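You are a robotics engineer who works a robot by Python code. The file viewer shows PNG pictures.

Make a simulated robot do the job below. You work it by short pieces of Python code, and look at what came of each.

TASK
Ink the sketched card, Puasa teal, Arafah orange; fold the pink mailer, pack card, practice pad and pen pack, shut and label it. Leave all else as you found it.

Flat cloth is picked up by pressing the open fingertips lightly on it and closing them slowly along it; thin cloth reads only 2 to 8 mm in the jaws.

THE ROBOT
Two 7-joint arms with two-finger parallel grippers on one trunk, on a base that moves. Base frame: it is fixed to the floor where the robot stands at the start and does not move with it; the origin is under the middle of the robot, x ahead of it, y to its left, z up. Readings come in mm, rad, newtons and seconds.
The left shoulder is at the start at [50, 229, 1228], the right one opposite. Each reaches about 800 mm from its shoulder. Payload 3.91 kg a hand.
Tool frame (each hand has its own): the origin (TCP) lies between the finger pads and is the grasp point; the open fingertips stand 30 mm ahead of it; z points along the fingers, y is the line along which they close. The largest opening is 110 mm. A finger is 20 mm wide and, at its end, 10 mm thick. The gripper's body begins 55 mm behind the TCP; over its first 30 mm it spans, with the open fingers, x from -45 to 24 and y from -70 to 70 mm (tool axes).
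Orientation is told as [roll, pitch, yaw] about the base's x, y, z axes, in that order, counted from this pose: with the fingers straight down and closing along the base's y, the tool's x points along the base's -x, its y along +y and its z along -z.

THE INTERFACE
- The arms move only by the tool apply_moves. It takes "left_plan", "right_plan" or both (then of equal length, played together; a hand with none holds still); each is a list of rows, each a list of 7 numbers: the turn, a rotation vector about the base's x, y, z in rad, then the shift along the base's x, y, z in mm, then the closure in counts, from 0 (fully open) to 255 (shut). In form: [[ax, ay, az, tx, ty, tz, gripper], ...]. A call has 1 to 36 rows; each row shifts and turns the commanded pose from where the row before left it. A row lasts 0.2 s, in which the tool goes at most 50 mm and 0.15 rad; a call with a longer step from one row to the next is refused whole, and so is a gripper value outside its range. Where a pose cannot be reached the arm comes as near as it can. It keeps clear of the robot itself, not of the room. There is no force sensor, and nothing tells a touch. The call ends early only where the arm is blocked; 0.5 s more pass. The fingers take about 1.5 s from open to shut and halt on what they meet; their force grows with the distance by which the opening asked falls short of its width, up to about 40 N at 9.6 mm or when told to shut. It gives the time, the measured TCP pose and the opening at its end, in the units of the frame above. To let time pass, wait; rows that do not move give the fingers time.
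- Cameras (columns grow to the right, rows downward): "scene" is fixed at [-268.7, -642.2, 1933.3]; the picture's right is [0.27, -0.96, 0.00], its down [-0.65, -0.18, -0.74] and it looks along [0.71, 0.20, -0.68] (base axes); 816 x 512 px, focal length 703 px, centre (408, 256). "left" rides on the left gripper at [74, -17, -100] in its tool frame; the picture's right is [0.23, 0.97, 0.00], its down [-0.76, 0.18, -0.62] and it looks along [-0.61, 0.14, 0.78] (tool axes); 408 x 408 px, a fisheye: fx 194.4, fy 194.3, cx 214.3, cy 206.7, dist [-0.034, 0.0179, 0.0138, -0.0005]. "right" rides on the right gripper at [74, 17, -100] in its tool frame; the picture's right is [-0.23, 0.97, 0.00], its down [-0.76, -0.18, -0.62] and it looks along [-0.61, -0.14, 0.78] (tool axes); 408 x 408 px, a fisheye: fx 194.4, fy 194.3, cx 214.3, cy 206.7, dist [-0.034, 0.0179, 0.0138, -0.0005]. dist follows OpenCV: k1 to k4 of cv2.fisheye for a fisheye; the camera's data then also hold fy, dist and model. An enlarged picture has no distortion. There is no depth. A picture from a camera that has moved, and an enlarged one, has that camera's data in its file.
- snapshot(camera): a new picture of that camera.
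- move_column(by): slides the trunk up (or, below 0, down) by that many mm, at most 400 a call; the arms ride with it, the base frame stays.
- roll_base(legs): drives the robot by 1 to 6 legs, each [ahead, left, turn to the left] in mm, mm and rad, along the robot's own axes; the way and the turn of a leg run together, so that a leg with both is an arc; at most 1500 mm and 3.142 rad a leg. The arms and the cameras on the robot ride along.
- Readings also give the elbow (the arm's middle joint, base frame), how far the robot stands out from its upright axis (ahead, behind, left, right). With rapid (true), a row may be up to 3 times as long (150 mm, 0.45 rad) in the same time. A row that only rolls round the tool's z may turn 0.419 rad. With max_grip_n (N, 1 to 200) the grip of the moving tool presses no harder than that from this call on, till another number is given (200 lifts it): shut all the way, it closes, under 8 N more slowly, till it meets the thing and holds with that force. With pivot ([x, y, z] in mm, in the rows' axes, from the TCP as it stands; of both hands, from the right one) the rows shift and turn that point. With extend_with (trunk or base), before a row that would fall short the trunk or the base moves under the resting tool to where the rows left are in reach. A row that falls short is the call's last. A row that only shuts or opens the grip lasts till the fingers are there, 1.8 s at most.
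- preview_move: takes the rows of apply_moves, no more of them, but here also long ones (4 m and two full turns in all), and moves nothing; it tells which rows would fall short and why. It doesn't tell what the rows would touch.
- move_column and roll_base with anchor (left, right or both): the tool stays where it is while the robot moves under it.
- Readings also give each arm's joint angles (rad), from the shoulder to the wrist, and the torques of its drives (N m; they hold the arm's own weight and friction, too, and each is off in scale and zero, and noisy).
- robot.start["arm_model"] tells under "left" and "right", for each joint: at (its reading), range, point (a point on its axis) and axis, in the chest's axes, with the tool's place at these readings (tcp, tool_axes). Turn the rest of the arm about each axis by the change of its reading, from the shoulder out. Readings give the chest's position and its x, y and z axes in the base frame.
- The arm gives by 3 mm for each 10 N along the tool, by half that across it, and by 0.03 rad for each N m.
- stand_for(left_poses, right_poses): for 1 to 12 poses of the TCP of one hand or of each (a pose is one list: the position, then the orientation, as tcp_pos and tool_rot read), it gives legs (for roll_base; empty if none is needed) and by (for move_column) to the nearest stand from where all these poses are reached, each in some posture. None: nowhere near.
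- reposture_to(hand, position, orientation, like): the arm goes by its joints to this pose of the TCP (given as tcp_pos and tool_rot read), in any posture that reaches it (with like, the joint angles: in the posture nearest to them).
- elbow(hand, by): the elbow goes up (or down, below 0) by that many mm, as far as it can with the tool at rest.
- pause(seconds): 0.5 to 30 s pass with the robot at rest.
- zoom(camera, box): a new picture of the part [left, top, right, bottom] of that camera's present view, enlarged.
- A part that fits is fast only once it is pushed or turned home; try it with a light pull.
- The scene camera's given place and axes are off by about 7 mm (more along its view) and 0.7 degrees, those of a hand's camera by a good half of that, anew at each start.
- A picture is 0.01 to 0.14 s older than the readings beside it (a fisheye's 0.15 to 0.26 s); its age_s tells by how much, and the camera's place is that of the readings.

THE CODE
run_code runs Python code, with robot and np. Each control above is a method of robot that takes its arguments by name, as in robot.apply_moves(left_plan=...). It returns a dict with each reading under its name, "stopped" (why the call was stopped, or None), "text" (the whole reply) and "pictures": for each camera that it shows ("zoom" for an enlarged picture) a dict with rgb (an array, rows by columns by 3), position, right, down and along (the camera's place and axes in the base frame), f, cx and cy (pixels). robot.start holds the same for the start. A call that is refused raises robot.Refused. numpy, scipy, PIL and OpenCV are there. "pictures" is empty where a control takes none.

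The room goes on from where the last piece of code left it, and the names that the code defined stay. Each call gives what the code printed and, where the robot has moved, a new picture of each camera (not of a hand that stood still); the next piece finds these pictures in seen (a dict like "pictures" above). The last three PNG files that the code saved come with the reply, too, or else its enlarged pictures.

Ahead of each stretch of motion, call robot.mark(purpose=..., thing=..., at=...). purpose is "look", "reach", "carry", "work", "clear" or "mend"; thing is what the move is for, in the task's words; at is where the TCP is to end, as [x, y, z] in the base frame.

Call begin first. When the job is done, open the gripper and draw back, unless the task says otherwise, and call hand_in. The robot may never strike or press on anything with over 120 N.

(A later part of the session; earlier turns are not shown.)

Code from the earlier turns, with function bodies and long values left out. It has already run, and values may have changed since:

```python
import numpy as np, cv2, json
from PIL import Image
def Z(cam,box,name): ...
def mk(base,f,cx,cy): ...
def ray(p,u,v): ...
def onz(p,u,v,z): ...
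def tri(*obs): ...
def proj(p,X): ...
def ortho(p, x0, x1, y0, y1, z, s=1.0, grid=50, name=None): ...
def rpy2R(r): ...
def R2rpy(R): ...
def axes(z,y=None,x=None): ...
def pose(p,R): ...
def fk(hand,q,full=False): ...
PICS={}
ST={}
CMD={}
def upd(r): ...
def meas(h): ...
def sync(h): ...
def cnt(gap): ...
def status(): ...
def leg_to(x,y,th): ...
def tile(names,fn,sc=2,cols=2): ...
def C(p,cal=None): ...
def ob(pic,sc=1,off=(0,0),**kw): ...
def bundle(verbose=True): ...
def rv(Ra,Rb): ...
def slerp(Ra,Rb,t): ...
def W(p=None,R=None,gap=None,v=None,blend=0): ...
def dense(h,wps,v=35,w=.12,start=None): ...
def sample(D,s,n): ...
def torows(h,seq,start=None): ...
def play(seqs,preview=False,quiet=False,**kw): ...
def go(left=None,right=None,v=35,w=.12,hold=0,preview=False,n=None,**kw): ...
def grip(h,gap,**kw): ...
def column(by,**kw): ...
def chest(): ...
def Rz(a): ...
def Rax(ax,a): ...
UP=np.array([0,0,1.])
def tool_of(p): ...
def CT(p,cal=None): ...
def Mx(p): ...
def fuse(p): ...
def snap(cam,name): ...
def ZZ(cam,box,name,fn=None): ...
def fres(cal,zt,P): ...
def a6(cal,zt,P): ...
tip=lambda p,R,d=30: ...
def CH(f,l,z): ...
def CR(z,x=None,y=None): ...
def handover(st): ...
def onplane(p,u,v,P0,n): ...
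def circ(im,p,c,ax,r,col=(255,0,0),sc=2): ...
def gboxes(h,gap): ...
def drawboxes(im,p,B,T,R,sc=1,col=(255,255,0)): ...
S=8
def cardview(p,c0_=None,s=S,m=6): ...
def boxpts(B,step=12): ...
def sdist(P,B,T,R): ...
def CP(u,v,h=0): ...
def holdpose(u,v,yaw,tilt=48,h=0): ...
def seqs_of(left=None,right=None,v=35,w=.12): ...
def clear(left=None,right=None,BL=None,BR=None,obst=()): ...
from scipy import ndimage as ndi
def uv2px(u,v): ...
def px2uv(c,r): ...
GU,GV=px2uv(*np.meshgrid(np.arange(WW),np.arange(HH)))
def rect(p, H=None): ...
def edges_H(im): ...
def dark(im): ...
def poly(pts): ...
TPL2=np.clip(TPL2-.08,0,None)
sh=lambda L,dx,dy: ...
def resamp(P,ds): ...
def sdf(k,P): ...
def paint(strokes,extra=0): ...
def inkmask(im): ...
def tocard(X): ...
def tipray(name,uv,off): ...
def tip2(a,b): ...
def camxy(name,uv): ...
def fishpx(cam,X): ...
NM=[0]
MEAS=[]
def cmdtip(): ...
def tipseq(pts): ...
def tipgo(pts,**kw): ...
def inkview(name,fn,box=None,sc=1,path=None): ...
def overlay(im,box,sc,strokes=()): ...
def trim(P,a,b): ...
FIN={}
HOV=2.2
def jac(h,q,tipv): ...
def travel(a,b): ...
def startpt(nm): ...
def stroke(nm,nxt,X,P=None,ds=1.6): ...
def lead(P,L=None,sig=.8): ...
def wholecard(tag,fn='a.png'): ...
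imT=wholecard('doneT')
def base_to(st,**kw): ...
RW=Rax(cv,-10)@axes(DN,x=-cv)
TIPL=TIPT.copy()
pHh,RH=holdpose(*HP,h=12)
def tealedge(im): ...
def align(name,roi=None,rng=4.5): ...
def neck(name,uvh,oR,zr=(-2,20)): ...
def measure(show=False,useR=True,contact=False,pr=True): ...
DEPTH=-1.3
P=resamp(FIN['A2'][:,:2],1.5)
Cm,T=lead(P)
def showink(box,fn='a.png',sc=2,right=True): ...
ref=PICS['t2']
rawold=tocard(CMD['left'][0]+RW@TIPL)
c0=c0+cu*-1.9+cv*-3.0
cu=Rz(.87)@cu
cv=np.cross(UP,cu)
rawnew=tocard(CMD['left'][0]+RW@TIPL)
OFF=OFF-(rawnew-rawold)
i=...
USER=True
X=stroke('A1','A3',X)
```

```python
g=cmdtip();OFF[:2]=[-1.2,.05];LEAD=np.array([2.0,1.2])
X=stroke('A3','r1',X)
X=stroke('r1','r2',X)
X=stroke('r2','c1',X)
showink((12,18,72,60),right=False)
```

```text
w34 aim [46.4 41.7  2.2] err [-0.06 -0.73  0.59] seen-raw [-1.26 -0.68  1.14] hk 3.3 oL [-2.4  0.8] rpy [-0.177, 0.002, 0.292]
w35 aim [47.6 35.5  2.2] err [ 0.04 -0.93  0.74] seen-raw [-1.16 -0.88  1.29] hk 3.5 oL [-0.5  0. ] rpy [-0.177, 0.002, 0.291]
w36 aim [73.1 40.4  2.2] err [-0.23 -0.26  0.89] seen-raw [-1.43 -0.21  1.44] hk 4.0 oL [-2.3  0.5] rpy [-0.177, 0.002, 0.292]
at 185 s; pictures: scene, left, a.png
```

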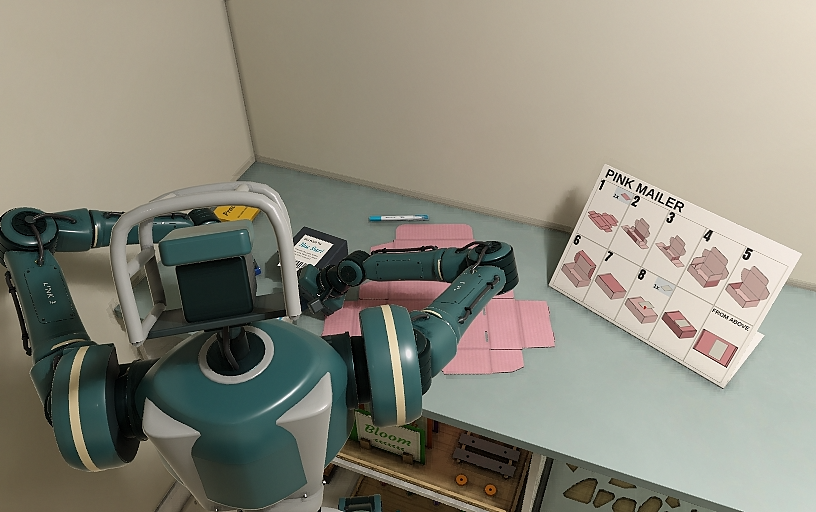

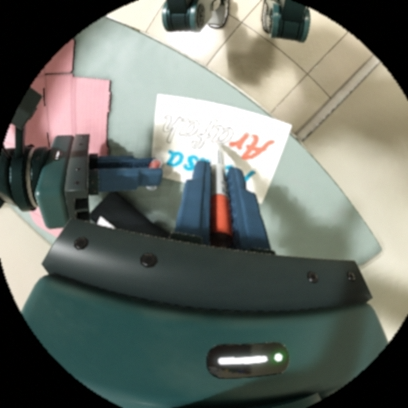

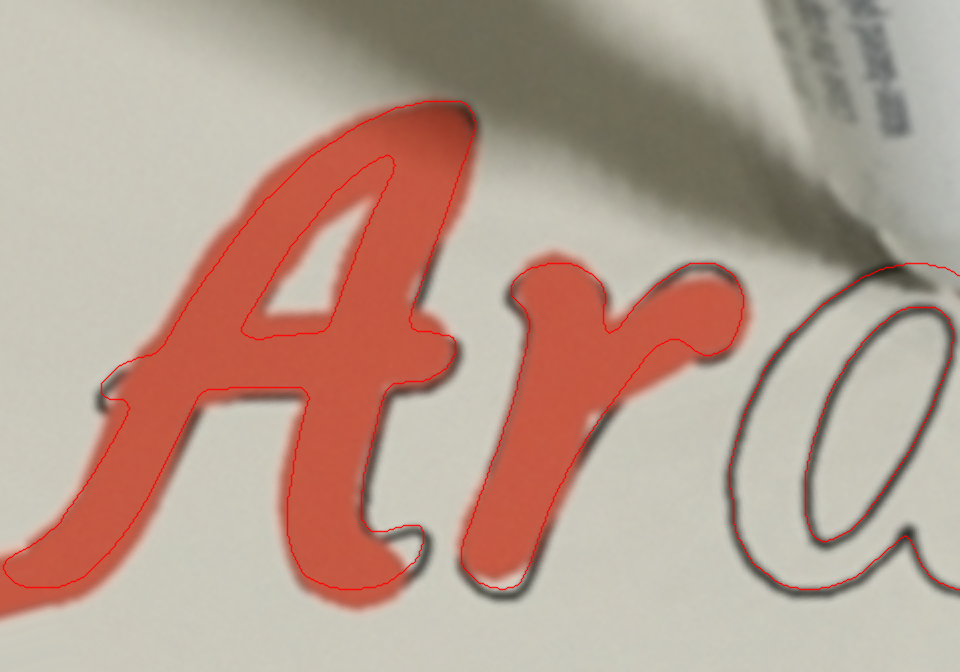

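```python
TPL3=np.float32(np.where(GV>61,tealedge(imT)*(GV<98.5)*.08,TPL2))
OFF[:2]=[-1.2,.35];LEAD=np.array([2.0,1.55])
X=measure()
X=stroke('c1','c2',X)
X=stroke('c2','f1',X)
showink((45,14,105,60),right=False)
```

```text
w37 aim [73.1 40.7  2.2] err [-0.25 -0.55  0.89] seen-raw [-1.45 -0.2   1.44] hk 4.0 oL [-2.3  0.5] rpy [-0.177, 0.002, 0.292]
w38 aim [75.5 41.5  2.2] err [-0.1  -0.03  0.39] seen-raw [-1.3   0.32  0.94] hk 3.8 oL [-1.4 -0.1] rpy [-0.177, 0.002, 0.291]
w39 aim [96.  49.1  2.2] err [ 1.   -0.11  0.39] seen-raw [-0.2   0.24  0.94] hk 4.1 oL [-2.  -0.2] rpy [-0.177, 0.002, 0.292]
at 196 s; pictures: scene, left, a.png
```

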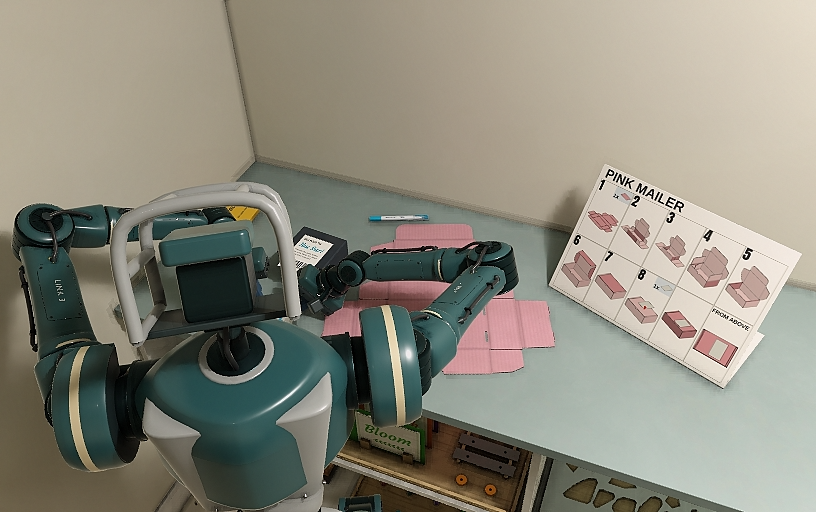

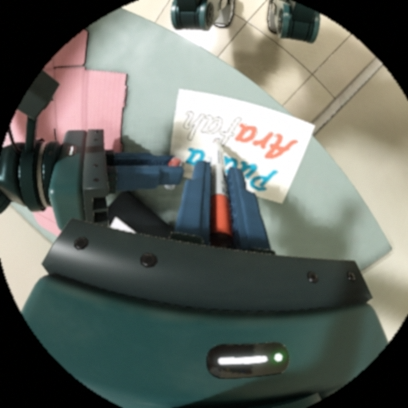

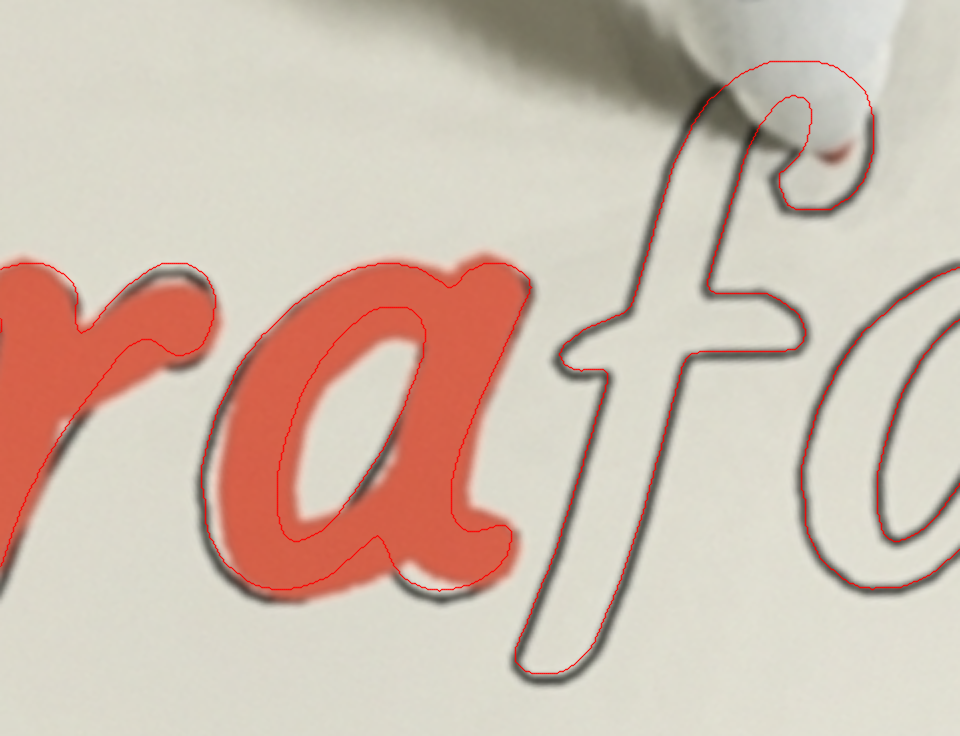

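```python
ZZ('right',[128,32,282,186],'t3')
for n in('t2','t3'):
    p=dict(PICS[n]);p.update({k:ref[k] for k in('position','right','down','along')});PICS['_c']=p
    print(n,np.round(edges_H(rect(C('_c'))[0])[1],2).tolist(),np.round(align('_c',(115,35,25)),2),np.round(PICS[n]['T'],1))
print(ST['right_joint torques']);status()
for m in MEAS[-14:]: print(m[0],np.round(m[1],1),np.round(m[2]-m[5],2),m[4]['chest position'],m[4]['left_tool_rot'],m[4]['left_joint angles'])
```

```text
t2 [[-0.3, 0.02], [148.58, 0.15], [148.28, 106.17], [-0.53, 105.81]] [-0.15 -0.42] [ 669.7 -109.   832.4]
t3 [[0.48, -1.69], [149.6, 0.2], [148.16, 106.12], [-0.97, 104.33]] [-0.74 -0.08] [ 669.4 -108.5  832.3]
[9.02, 0.54, 7.09, 0.95, 0.02, 0.33, 0.03]
t=196.1 stop=None base=[220.6, -260.4, 0.446] chest_z=1104
 l p=[610.2 -48.8 909.8] rpy=[-0.177, 0.002, 0.292] gap=11.4  err=[-0.7 -1.6  3.4] rerr=[-0.003  0.001 -0.001] q=[ 1.95  0.33 -2.07  1.7   2.   -1.03  1.01] elbow=[ 388.  166. 1206.]
 r p=[ 669.5 -109.9  832.1] rpy=[0.862, -0.001, 0.148] gap=11.6  err=[-1.4  0.7  2.3] rerr=[ 0.007  0.    -0.005] q=[ 1.38  0.79 -1.8   1.82  1.7  -0.42  1.11] elbow=[ 659. -534. 1056.]
w26 [40.2 53.1 21.1] [1.03 1.11 1.08] [221.8, -260.9, 1104.6] [-0.174, -0.002, 0.292] [1.983, 0.485, -2.082, 1.737, 2.012, -1.084, 0.899]
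w27 [39.1 51.7  2.5] [1.93 1.97 0.49] [221.5, -259.8, 1103.8] [-0.176, -0.002, 0.294] [1.97, 0.475, -2.119, 1.742, 2.002, -1.037, 0.901]
w28 [36.6 44.9 -1.3] [3.03 3.35 1.7 ] [221.5, -259.9, 1103.8] [-0.182, -0.004, 0.292] [1.972, 0.496, -2.122, 1.77, 1.99, -1.026, 0.909]
w29 [37.2 45.9 -1.3] [0.62 1.26 1.75] [221.5, -259.9, 1103.8] [-0.182, -0.004, 0.292] [1.972, 0.496, -2.122, 1.77, 1.99, -1.026, 0.909]
w30 [33.6 36.4 -1.3] [-0.05  0.92  1.75] [221.5, -259.9, 1103.8] [-0.18, -0.004, 0.292] [1.984, 0.52, -2.129, 1.819, 1.972, -1.019, 0.932]
w31 [32.  29.  -1.3] [-0.65  2.33  1.7 ] [221.5, -259.9, 1103.8] [-0.183, -0.008, 0.291] [1.993, 0.538, -2.133, 1.85, 1.958, -1.011, 0.951]
w32 [39.1 51.7  2.2] [-1.35  0.39  0.94] [222.3, -261.2, 1105.0] [-0.177, 0.002, 0.292] [1.962, 0.478, -2.115, 1.742, 1.997, -1.04, 0.901]
w33 [20.8 36.2  2.2] [-1.51 -0.53  1.24] [222.7, -260.7, 1104.3] [-0.177, 0.002, 0.291] [1.995, 0.55, -2.142, 1.822, 1.979, -1.03, 0.901]
w34 [46.4 41.7  2.2] [-1.26 -0.68  1.14] [222.8, -260.7, 1104.3] [-0.177, 0.002, 0.292] [1.97, 0.475, -2.11, 1.784, 1.983, -1.03, 0.948]
w35 [47.6 35.5  2.2] [-1.16 -0.88  1.29] [221.6, -259.6, 1104.3] [-0.177, 0.002, 0.291] [1.984, 0.48, -2.121, 1.812, 1.981, -1.018, 0.963]
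w36 [73.1 40.4  2.2] [-1.43 -0.21  1.44] [221.7, -259.6, 1104.3] [-0.177, 0.002, 0.292] [1.962, 0.407, -2.087, 1.766, 1.984, -1.023, 1.002]
w37 [73.1 40.7  2.2] [-1.45 -0.2   1.44] [221.7, -259.6, 1104.3] [-0.177, 0.002, 0.292] [1.962, 0.407, -2.087, 1.766, 1.984, -1.023, 1.002]
w38 [75.5 41.5  2.2] [-1.3   0.32  0.94] [222.3, -259.4, 1106.2] [-0.177, 0.002, 0.291] [1.953, 0.4, -2.086, 1.758, 1.979, -1.021, 1.004]
w39 [96.  49.1  2.2] [-0.2   0.24  0.94] [221.9, -258.9, 1103.6] [-0.177, 0.002, 0.292] [1.946, 0.328, -2.07, 1.698, 2.005, -1.028, 1.012]
at 196 s; pictures: 398_zoom.png
```

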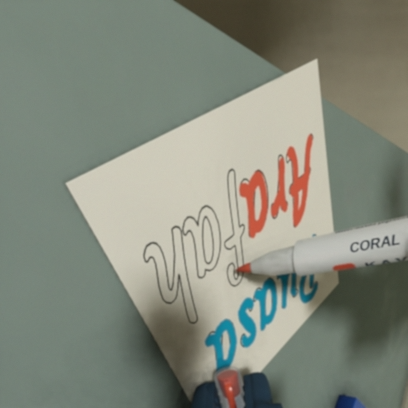

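```python
def cardpose(name,pose=None):
    p=dict(PICS[name])
    if pose is not None: p.update({k:pose[k] for k in('position','right','down','along')})
    PICS['_c']=p;cs=edges_H(rect(C('_c'))[0])[1];return np.array([CP(*c)[:2] for c in cs])
def rigid(A,B):
    a,b=A.mean(0),B.mean(0);U,_,Vt=np.linalg.svd((A-a).T@(B-b));R=Vt.T@U.T;return R,b-R@a
def applycard(R,t):
    global c0,cu,cv
    c0=np.r_[R@c0[:2]+t,c0[2]];cu=np.r_[R@cu[:2],0];cv=np.cross(UP,cu)
A0=cardpose('t2',ref);A1=cardpose('t3',ref)
R_,t_=rigid(A0,A1);print(np.degrees(np.arctan2(R_[1,0],R_[0,0])))
applycard(R_,t_)
ZZ('left',[150,75,325,215],'t4');B0=cardpose('t4');X0=measure()
robot.mark(purpose='work',thing='sketched card (hold it down)',at=[float(x) for x in CMD['right'][0]-UP*2.2])
go(right=W(CMD['right'][0]-UP*2.2+RH[:,2]*0.0,v=1.2));print(ST['right_joint torques'])
robot.mark(purpose='work',thing='ink Arafah on the card with the orange pen',at=[float(x) for x in CMD['left'][0]])
ZZ('left',[150,75,325,215],'t5');B1=cardpose('t5',PICS['t4']);print(B1-B0)
applycard(*rigid(B0,B1))
ZZ('right',[128,32,282,186],'ref');ref=PICS['ref'];AREF=cardpose('ref',ref)
X=measure();print(np.round([tocard(np.r_[a,800])[:2] for a in AREF],2),np.round([tocard(np.r_[a,800])[:2] for a in B1],2))
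```

```text
0.6197172801964236
w40 aim [95.6 49.6  2.2] err [ 1.44 -0.63  0.44] seen-raw [ 0.24 -0.28  0.99] hk 4.1 oL [-1.6 -0.6] rpy [-0.177, 0.002, 0.292]
t=196.8 stop=None base=[220.6, -260.4, 0.446] chest_z=1104
 l p=[610.  -48.7 910. ] rpy=[-0.177, 0.002, 0.292] gap=11.4  err=[-0.9 -1.5  3.6] rerr=[-0.003  0.001 -0.001] q=[ 1.95  0.33 -2.07  1.7   2.   -1.03  1.01] elbow=[ 388.  166. 1206.]
 r p=[ 669.6 -110.   831.8] rpy=[0.865, -0.002, 0.15] gap=11.6  err=[-1.3  0.6  4.2] rerr=[ 0.01  -0.    -0.003] q=[ 1.37  0.79 -1.8   1.82  1.7  -0.42  1.1 ] elbow=[ 658. -532. 1054.]
[7.22, 1.3, 5.36, 0.46, -0.12, -0.29, 0.0]
[[-0.51    0.6625]
 [-0.2149 -0.0938]
 [-0.6722 -0.1497]
 [ 0.0741  0.8633]]
w41 aim [96.1 49.9  2.2] err [ 1.29 -0.46 -0.59] seen-raw [ 0.09 -0.11 -0.04] hk 4.3 oL [-1.6 -0.8] rpy [-0.177, 0.002, 0.292]
[[ -0.16  -0.37]
 [148.89   0.36]
 [148.26 105.89]
 [ -0.58 105.5 ]] [[  1.42  -0.14]
 [150.3    0.87]
 [149.62 104.77]
 [  0.65 105.93]]
at 197 s; pictures: scene, 405_zoom.png, 406_zoom.png, 408_zoom.png
```

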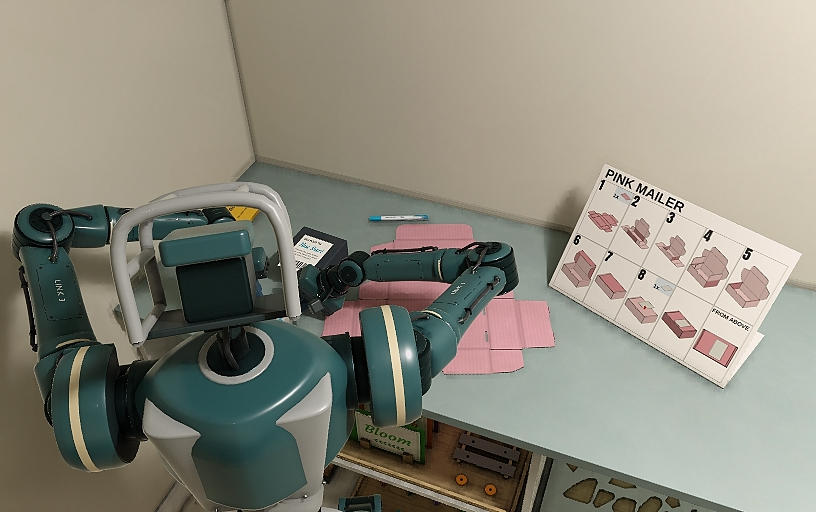

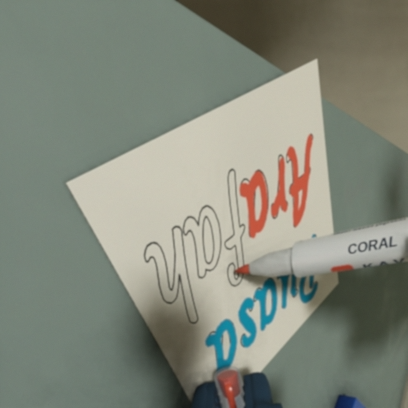

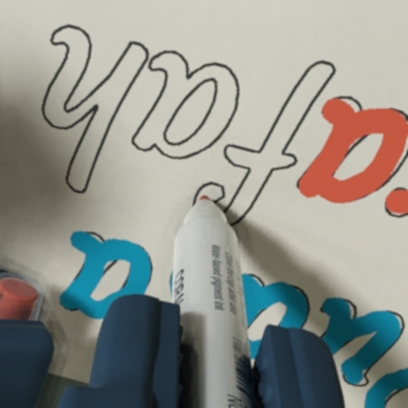

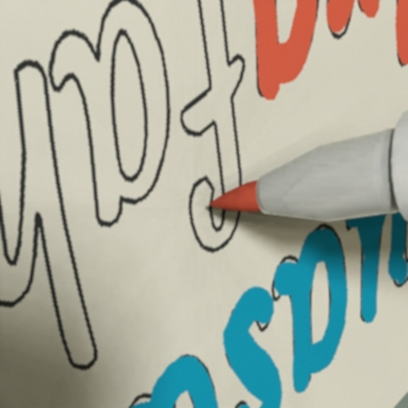

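```python
NOM=np.array([[0,0],[148,0],[148,105],[0,105.]])
R_,t_=rigid(np.array([CP(*c)[:2] for c in NOM]),AREF);piv=CP(96,49)[:2];applycard(R_,piv-R_@piv)
X=measure();X[2]=HOV+.3
OFF[:2]=[-.3,.5]
def pstroke(nm,nxt,X,cuts,gain=.6):
    P=resamp(FIN[nm][:,:2],1.5);Cm,T=lead(P);g=cmdtip();ez=np.clip(X[2]-g[2],0,1.);L0=g[:2]+(P[0]-X[:2])*.85;z0=DEPTH-ez
    zs=DEPTH-ez*np.exp(-np.arange(len(P))/5);Cm[0]=Cm[0]*.6+L0*.4
    pts=[np.r_[L0,.8],np.r_[L0,z0+.5],np.r_[L0,z0]];i=0
    for j in cuts:
        tipgo(pts+[np.r_[Cm[k],zs[k]] for k in range(i,j)]);pts=[];i=j
        Y=measure(contact=True,pr=False,useR=False);e=Y[:2]-P[j-1];print(nm,j,'dir',np.round(T[j-1],2),'err',np.round(e,2));OFF[:2]+=np.clip(e,-1.3,1.3)*gain
    pts+=[np.r_[Cm[k],zs[k]] for k in range(i,len(P))]+[np.r_[Cm[-1],DEPTH],np.r_[Cm[-1],2.2]]
    tipgo(pts+(travel(Cm[-1],startpt(nxt)) if nxt else [np.r_[Cm[-1],6]]))
    return measure(useR=USER)
def track():
    global AREF
    ZZ('right',[128,32,282,186],'_r');A=cardpose('_r',ref);R_,t_=rigid(AREF,A);a=np.degrees(np.arctan2(R_[1,0],R_[0,0]));print('card turned %.2f deg'%a,np.round((A-AREF).mean(0),2))
    applycard(R_,t_);AREF=A
X=pstroke('f1','f2',X,(9,17));track()
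showink((55,14,115,60),right=False)
```

```text
w42 aim [96.1 49.9  2.2] err [ 1.36 -0.46 -0.54] seen-raw [ 0.16 -0.11  0.01] hk 4.3 oL [-1.6 -0.8] rpy [-0.177, 0.002, 0.292]
f1 9 dir [-0.67 -0.74] err [-0.12 -1.2 ]
f1 17 dir [-0.27 -0.96] err [-0.66  1.44]
w45 aim [82.7 38.   2.2] err [-0.05 -0.7  -1.58] seen-raw [-0.82 -0.14 -1.03] hk 2.9 oL [-2.2 -0.5] rpy [-0.175, 0.002, 0.289]
card turned 0.16 deg [-0.1  -0.22]
at 206 s; pictures: scene, left, a.png
```

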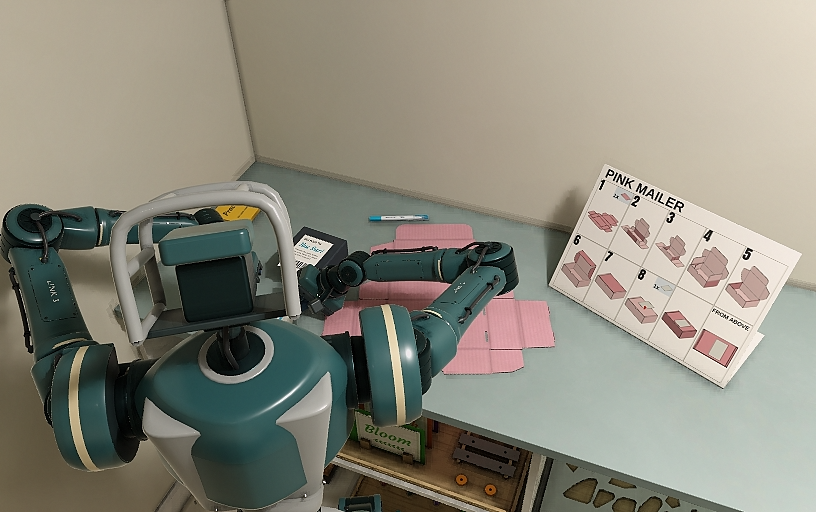

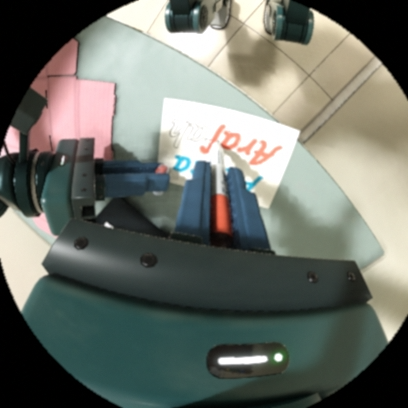

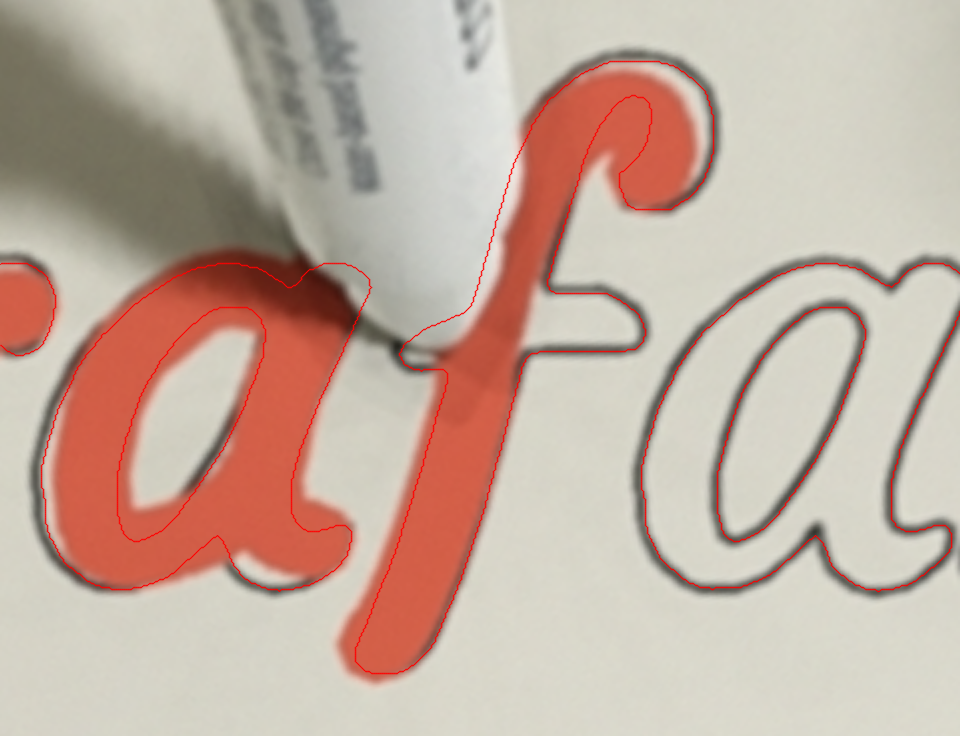

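```python
def lead(P,L=None,sig=.7):
    T=ndi.gaussian_filter1d(np.gradient(P,axis=0),sig,axis=0,mode='nearest');T/=np.linalg.norm(T,axis=1)[:,None]
    ds=np.linalg.norm(np.diff(P,axis=0),axis=1).mean();K=np.gradient(T,axis=0)/ds
    return P+T*LEAD-np.clip(K*1.8,-.7,.7),T
USER=False;OFF[:2]=[-.55,.45];LEAD=np.array([2.1,1.7])
X=measure(useR=False);X[2]=HOV+.5
X=stroke('f2','d1',X);X[2]=HOV+.5
X=pstroke('d1','d2',X,(12,),gain=.4);track()
showink((72,14,132,60),right=False)
```

```text
w46 aim [82.7 38.   2.2] err [-0.19 -1.16  0.  ] seen-raw [-0.74 -0.71  0.55] hk 2.9 oL [-2.  -0.5] rpy [-0.175, 0.002, 0.289]
w47 aim [110.5  40.4   2.2] err [-0.64 -1.02  0.  ] seen-raw [-1.19 -0.57  0.55] hk 2.8 oL [-3.  -0.9] rpy [-0.175, 0.002, 0.289]
d1 12 dir [-0.36 -0.93] err [0.37 1.71]
w49 aim [113.   41.5   2.2] err [-0.58 -2.05  0.  ] seen-raw [-0.98 -1.08  0.55] hk 2.0 oL [-1.3  0.2] rpy [-0.176, 0.001, 0.291]
card turned 0.07 deg [-0.14 -0.13]
at 217 s; pictures: scene, left, a.png
```

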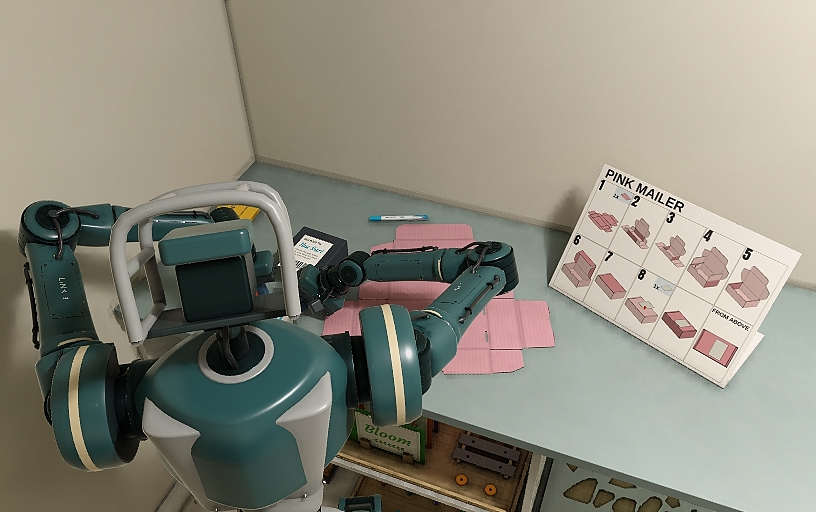

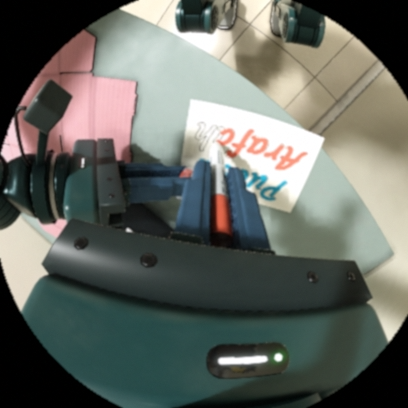

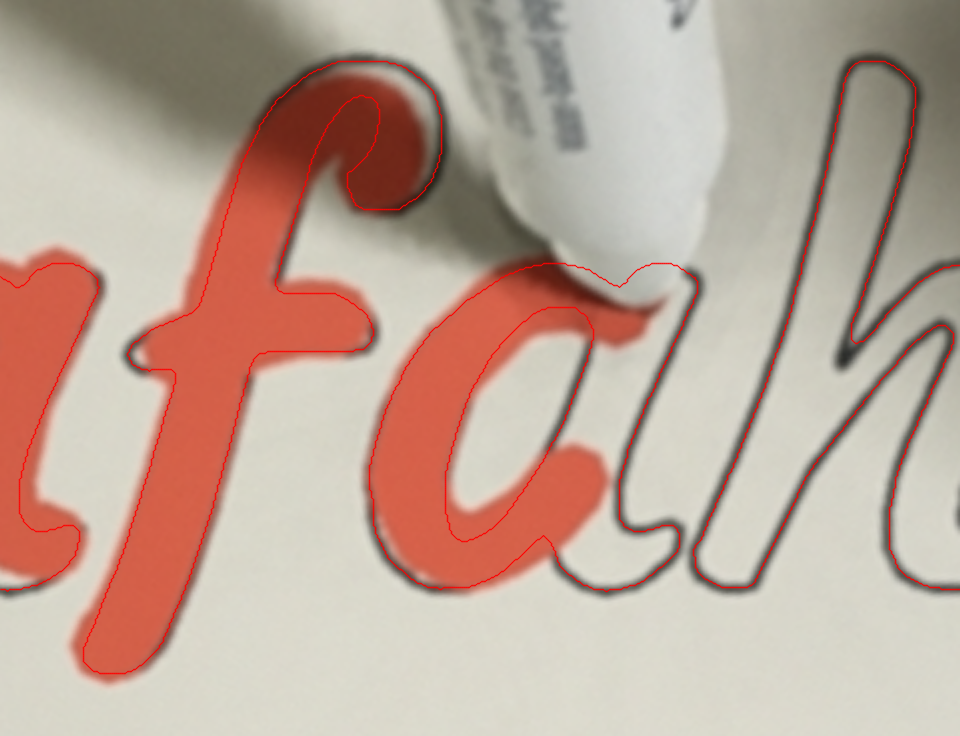

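```python
X=measure(show=True,useR=True)
n='w%d'%NM[0];print(align(n+'R',(118,45,42)),align(n+'R',(125,35,18)))
for m in MEAS[-14:]: print(m[0],np.round(m[1],1),'hk',round(m[3],1),m[4]['left_tcp_pos'],m[4]['chest position'],m[4]['left_joint torques'],m[6])
```

```text
w50 aim [112.9  41.7   2.2] err [-0.37 -1.75 -1.23] seen-raw [-0.77 -0.78 -0.68] hk 2.0 oL [-1.2  0.1] rpy [-0.176, 0.001, 0.291]
[-1.3771 -0.1623] [-1.3715 -0.1425]
w37 [73.1 40.7  2.2] hk 4.0 [594.5, -29.0, 908.2] [221.7, -259.6, 1104.3] [14.62, 0.49, 6.13, -2.74, 0.07, 0.13, -0.1] False
w38 [75.5 41.5  2.2] hk 3.8 [597.0, -30.0, 908.5] [222.3, -259.4, 1106.2] [14.54, 0.79, 6.17, -2.28, 0.02, 0.15, -0.05] False
w39 [96.  49.1  2.2] hk 4.1 [610.2, -48.8, 909.8] [221.9, -258.9, 1103.6] [14.66, 0.58, 5.92, -2.83, 0.07, 0.11, -0.12] False
w40 [95.6 49.6  2.2] hk 4.1 [610.2, -48.8, 909.8] [221.9, -258.9, 1103.6] [14.66, 0.58, 5.92, -2.83, 0.07, 0.11, -0.12] False
w41 [96.1 49.9  2.2] hk 4.3 [610.0, -48.7, 910.0] [221.6, -259.0, 1103.7] [15.13, 1.26, 6.18, -2.66, 0.12, 0.08, -0.06] False
w42 [96.1 49.9  2.2] hk 4.3 [610.0, -48.7, 910.0] [221.6, -259.0, 1103.7] [15.13, 1.26, 6.18, -2.66, 0.12, 0.08, -0.06] False
w43 [89.6 51.9 -1.4] hk 1.4 [610.3, -40.9, 906.1] [221.3, -262.6, 1105.6] [13.78, 0.99, 4.31, -1.58, 0.02, -0.49, -0.03] True
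w44 [86.3 40.1 -1.3] hk 1.4 [599.3, -38.7, 906.3] [221.3, -262.5, 1105.6] [12.72, 0.5, 4.94, -1.41, 0.25, -0.46, -0.05] True
w45 [82.7 38.   2.2] hk 2.9 [595.2, -39.3, 908.0] [221.4, -262.5, 1106.0] [14.12, 1.14, 6.27, -2.55, 0.0, 0.12, -0.03] False
w46 [82.7 38.   2.2] hk 2.9 [595.2, -39.3, 908.0] [221.4, -262.5, 1106.0] [14.12, 1.14, 6.27, -2.55, 0.0, 0.12, -0.03] False
w47 [110.5  40.4   2.2] hk 2.8 [606.3, -65.3, 908.1] [221.4, -262.5, 1105.9] [14.47, 1.4, 5.93, -2.46, 0.02, 0.15, -0.08] False
w48 [97.5 32.8 -1.4] hk 1.6 [597.2, -54.4, 906.3] [221.3, -262.6, 1106.1] [12.03, 0.66, 4.0, -0.96, 0.51, -0.73, -0.13] True
w49 [113.   41.5   2.2] hk 2.0 [606.7, -66.3, 907.0] [221.3, -262.5, 1106.1] [14.69, 1.61, 6.19, -2.31, 0.02, 0.11, -0.04] False
w50 [112.9  41.7   2.2] hk 2.0 [606.7, -66.3, 907.0] [221.3, -262.5, 1106.1] [14.69, 1.61, 6.19, -2.31, 0.02, 0.11, -0.04] False
at 217 s; pictures: a.png
```

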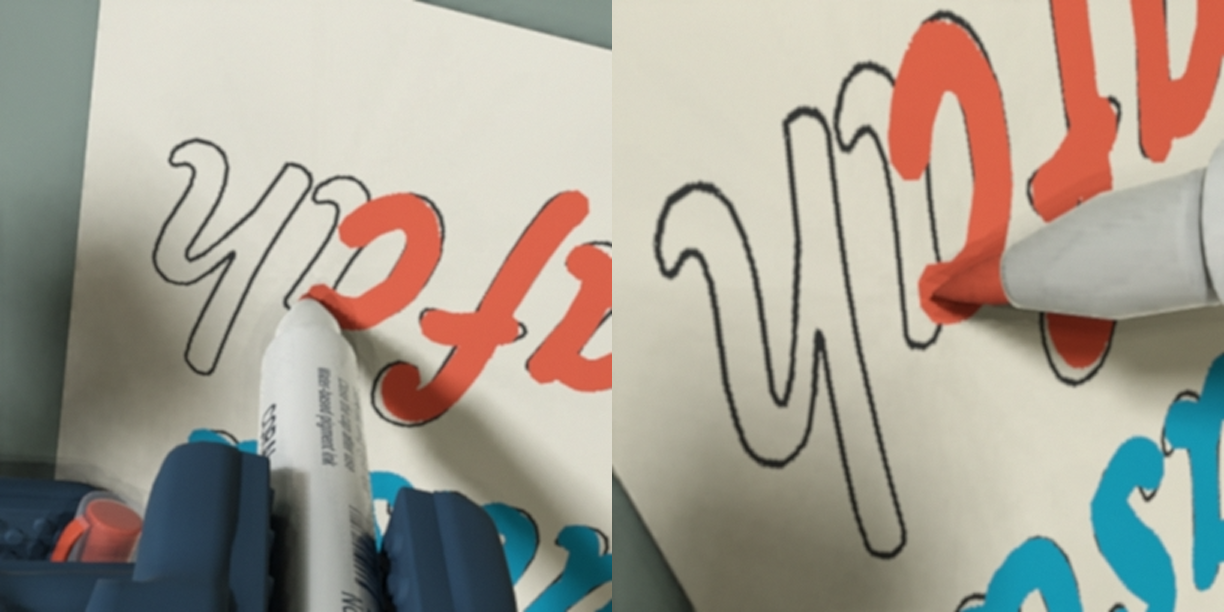

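```python
OFF=np.array([-.7,.1,-1.15]);LEAD=np.array([1.9,1.35]);USER=True
g=cmdtip();print(g,X)
def stroke2(nm,nxt,X,P=None):
    P=resamp(FIN[nm][:,:2] if P is None else P,1.6);Cm,T=lead(P);g=cmdtip();ez=np.clip(X[2]-g[2],-.3,1.)
    L0=g[:2]+(P[0]-X[:2])*.85;z0=DEPTH-ez;zs=DEPTH-ez*np.exp(-np.arange(len(P))/5);Cm[0]=Cm[0]*.6+L0*.4
    pts=[np.r_[L0,min(.8,g[2])],np.r_[L0,z0+.5],np.r_[L0,z0]]+[np.r_[q,z] for q,z in zip(Cm,zs)]+[np.r_[Cm[-1],DEPTH],np.r_[Cm[-1],2.2]]
    tr=travel(Cm[-1],startpt(nxt)) if nxt else [np.r_[Cm[-1],6]]
    if len(pts)+len(tr)<=36: tipgo(pts+tr)
    else: tipgo(pts);tipgo(tr)
    if ST['stopped']: print('stopped',ST['stopped'])
    track();return measure(useR=USER)
X=stroke2('d2','h1',X)
tile(['w%dL'%NM[0],'w%dR'%NM[0]],'b.png',sc=1.5)
showink((90,14,146,60),right=False)
```

```text
[112.6354  40.7966   0.5   ] [112.5624  39.9206   0.969 ]
card turned -0.31 deg [-0.13 -0.06]
w51 aim [126.7  54.5   2.2] err [ 0.22 -1.3   0.2 ] seen-raw [-0.48 -1.2  -0.95] hk 4.3 oL [-1.2 -1.7] rpy [-0.176, -0.001, 0.291]
at 222 s; pictures: scene, left, b.png, a.png
```

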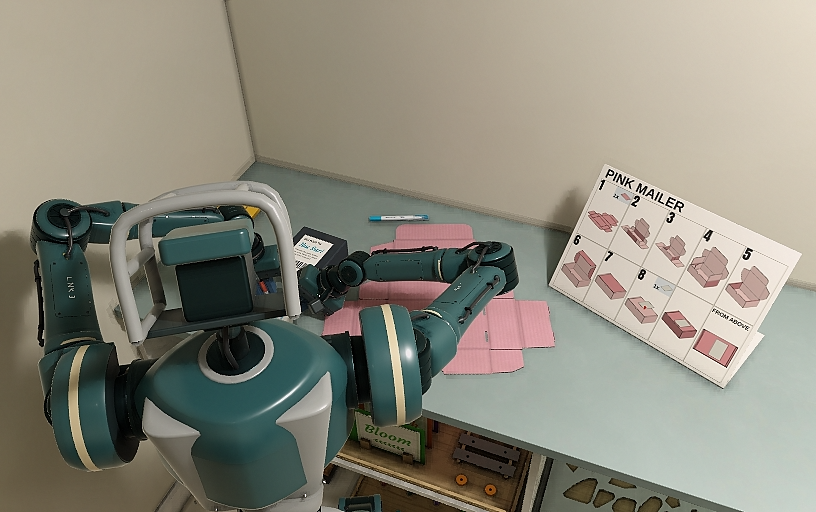

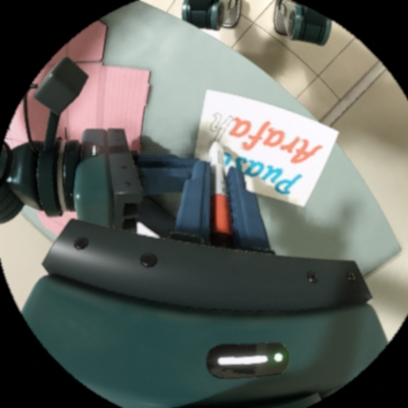

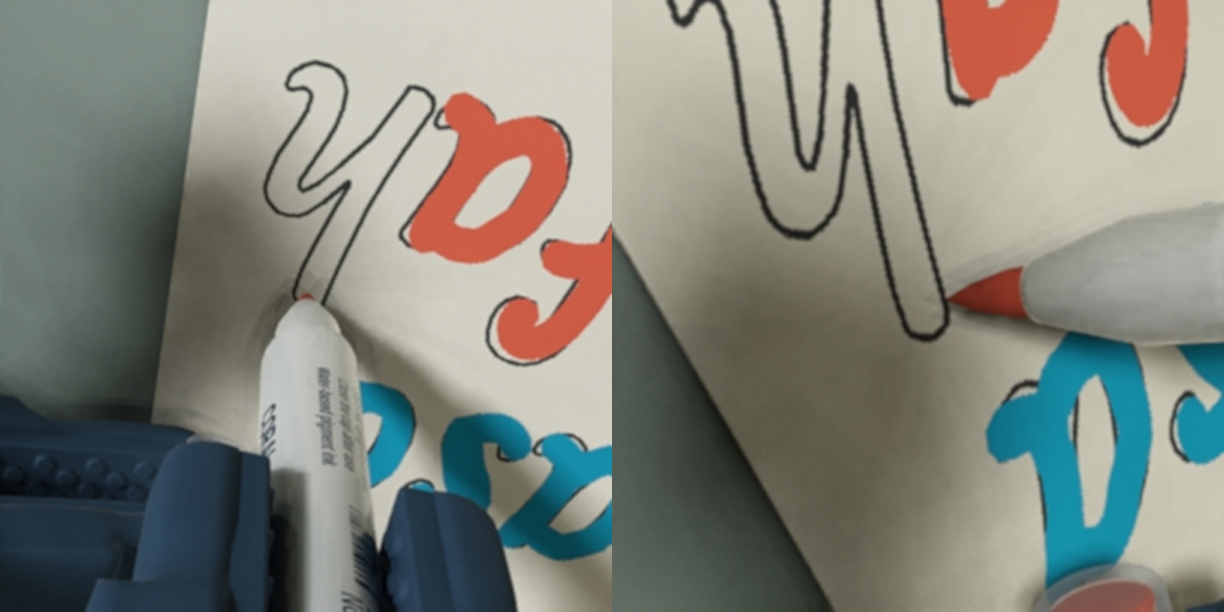

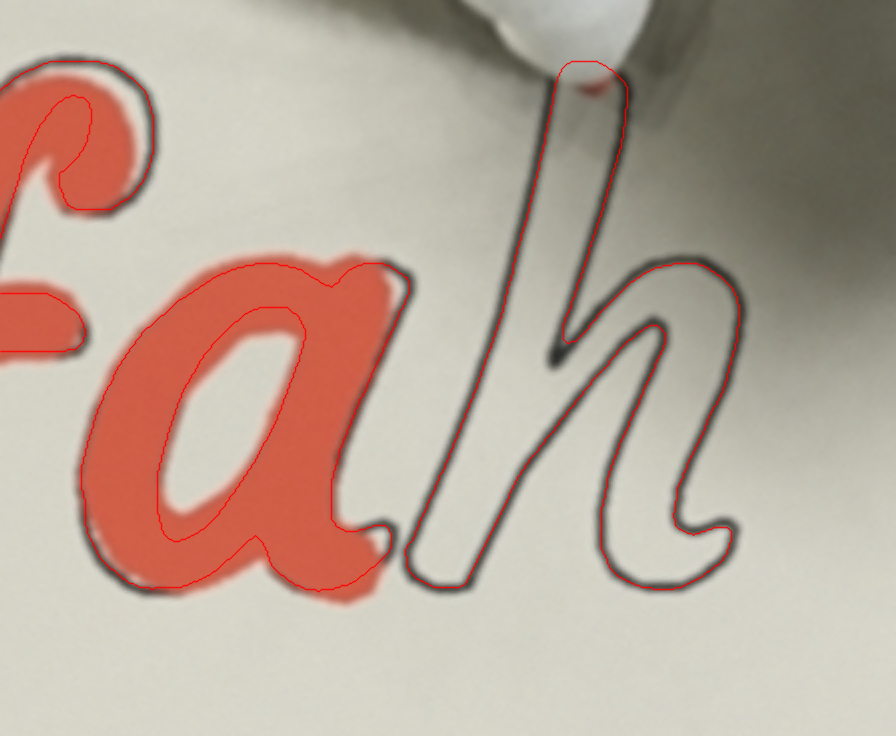

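```python
track=lambda:None
OFF[:2]=[-1.05,-.2]
X=stroke2('h1','h2',X)
FIN['ffix']=FIN['f1'][1:8].copy();print(FIN['ffix'])
X=stroke2('h2','ffix',X)
ZZ('left',[140,80,322,215],'t');H,cs=edges_H(rect(C('t'))[0]);print(cs)
Image.fromarray(overlay(rect(C('t'),H)[0].copy(),(-6+.07,-6,154,111-.07),1)).save('a.png')
```

```text
w52 aim [123.1  35.3   2.2] err [-0.55 -1.31 -0.3 ] seen-raw [-1.6  -1.51 -1.45] hk 2.9 oL [-1.9 -1.1] rpy [-0.176, 0.001, 0.291]
[[96.8752 49.9415  2.5   ]
 [97.3334 51.119   2.5   ]
 [97.4089 52.3758  2.5   ]
 [97.0976 53.5052  2.5   ]
 [96.0495 54.5648  2.5   ]
 [94.5605 54.9482  2.5   ]
 [93.0416 54.6548  2.5   ]]
w53 aim [96.9 49.9  2.2] err [-0.78 -0.97  0.34] seen-raw [-1.83 -1.17 -0.81] hk 3.1 oL [-2.7 -0.7] rpy [-0.176, 0.001, 0.292]
[[  3.4219  -0.4785]
 [150.9292   1.0454]
 [149.8698 105.1772]
 [  2.2094 104.5718]]
at 235 s; pictures: scene, left, a.png
```

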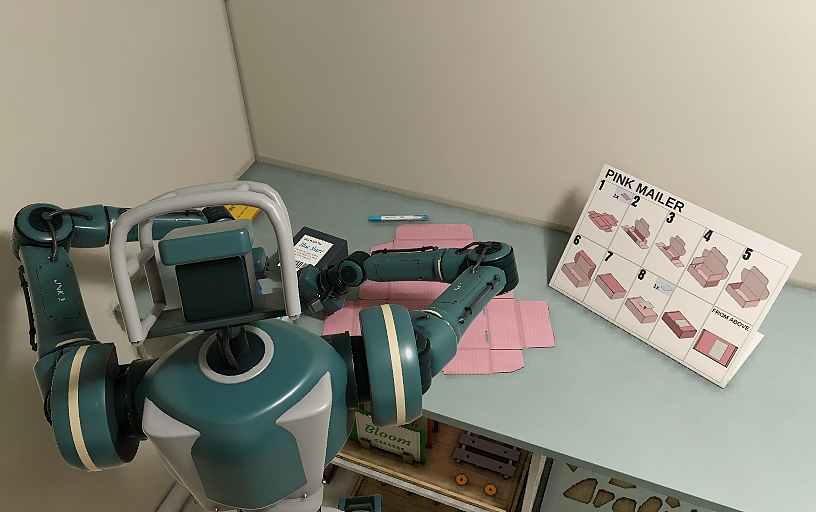

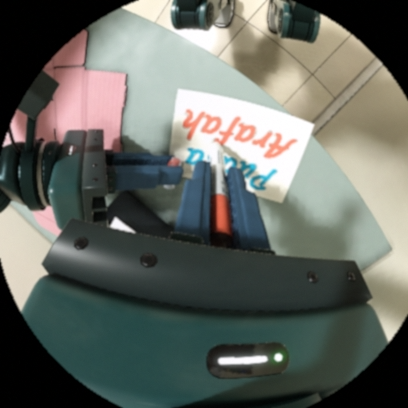

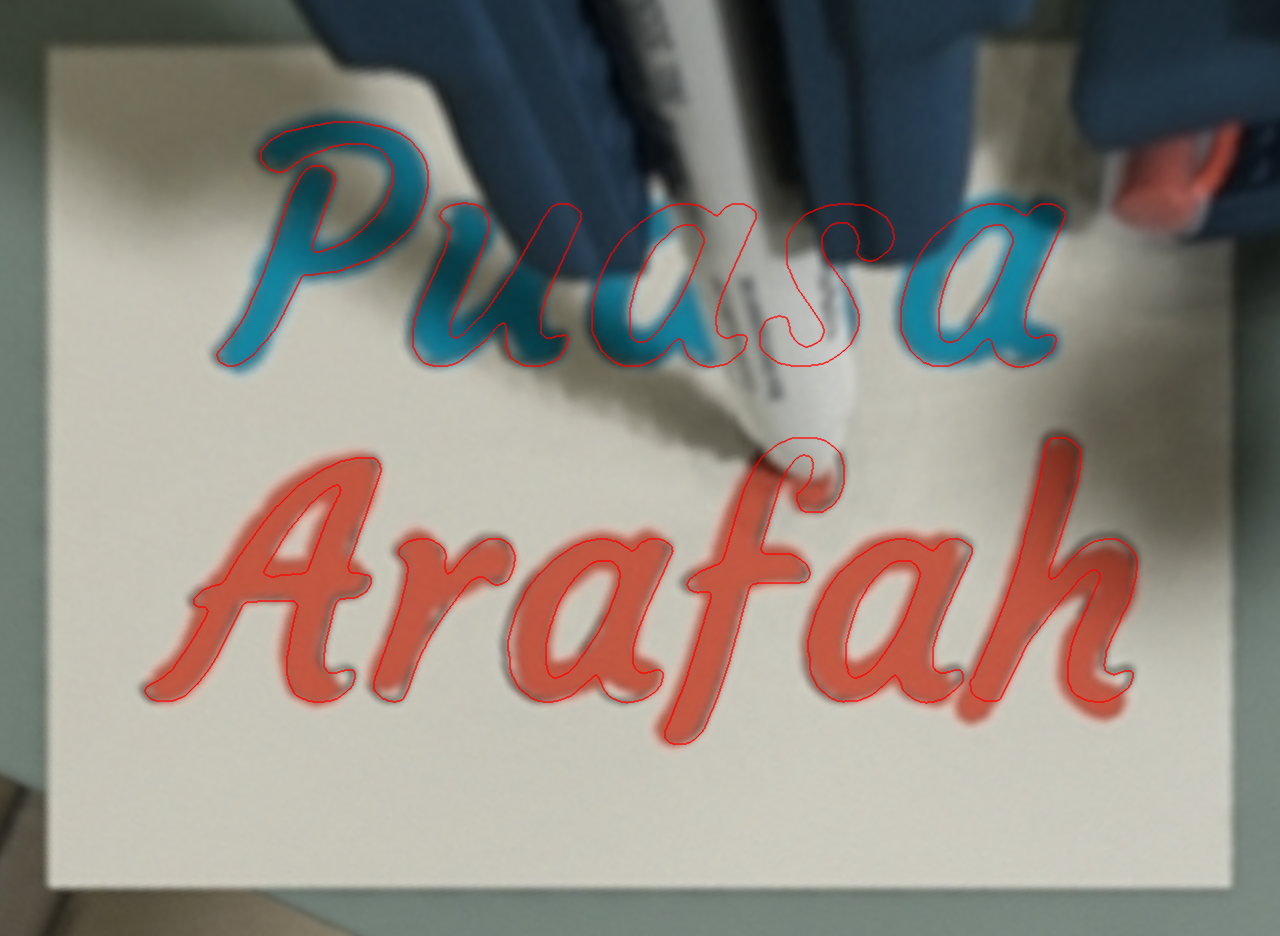

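```python
imO=wholecard('o1')
def inkedge(im):
    f=im.astype(np.float32);t=((f[...,2]-f[...,0])/(f.sum(2)+1)>.1)&(f[...,2]>110);o=(f[...,0]-f[...,1])/(f.sum(2)+1)>.13
    t=cv2.GaussianBlur(np.float32(t|o),(0,0),2);return np.hypot(cv2.Sobel(t,-1,1,0),cv2.Sobel(t,-1,0,1))*.28
TPL4=np.float32(np.where(GV>61,inkedge(imT),inkedge(imO)))
def align(name,roi=None,rng=5):
    im,ok=rect(C(name));d=inkedge(im);ok=ok&(GV<70)&(GV>10)&(np.hypot(GU-cmdtip()[0],GV-cmdtip()[1]-5)>9)
    if roi is not None: ok&=np.hypot(GU-roi[0],GV-roi[1])<roi[2]
    k=int(rng*S);a=np.float32(d*ok);b=cv2.copyMakeBorder(TPL4,k,k,k,k,cv2.BORDER_CONSTANT,value=0)
    cc=cv2.matchTemplate(b,a,cv2.TM_CCORR);r,c=np.unravel_index(cc.argmax(),cc.shape)
    f=lambda y:.5*(y[0]-y[2])/(y[0]-2*y[1]+y[2]) if len(y)==3 else 0
    return np.array([(c-k+f(cc[r,max(c-1,0):c+2]))/S,-(r-k+f(cc[max(r-1,0):r+2,c]))/S])
X=measure()
```

```text
Puasa {'P': np.float64(0.98), 'u': np.float64(0.955), 'a': np.float64(0.606), 's': np.float64(0.317), 'a2': np.float64(0.976)} spill [(0, np.float64(0.483)), (0.5, np.float64(0.344)), (1, np.float64(0.258)), (1.5, np.float64(0.207)), (2, np.float64(0.166))]
Arafah {'A': np.float64(0.964), 'r': np.float64(0.935), 'a3': np.float64(0.935), 'f': np.float64(0.841), 'a4': np.float64(0.957), 'h': np.float64(0.936)} spill [(0, np.float64(0.226)), (0.5, np.float64(0.093)), (1, np.float64(0.029)), (1.5, np.float64(0.01)), (2, np.float64(0.005))]
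w54 aim [96.9 49.9  2.2] err [-0.97 -0.68  0.34] seen-raw [-2.02 -0.88 -0.81] hk 3.1 oL [-2.9 -0.4] rpy [-0.176, 0.001, 0.292]
at 235 s; pictures: a.png
```

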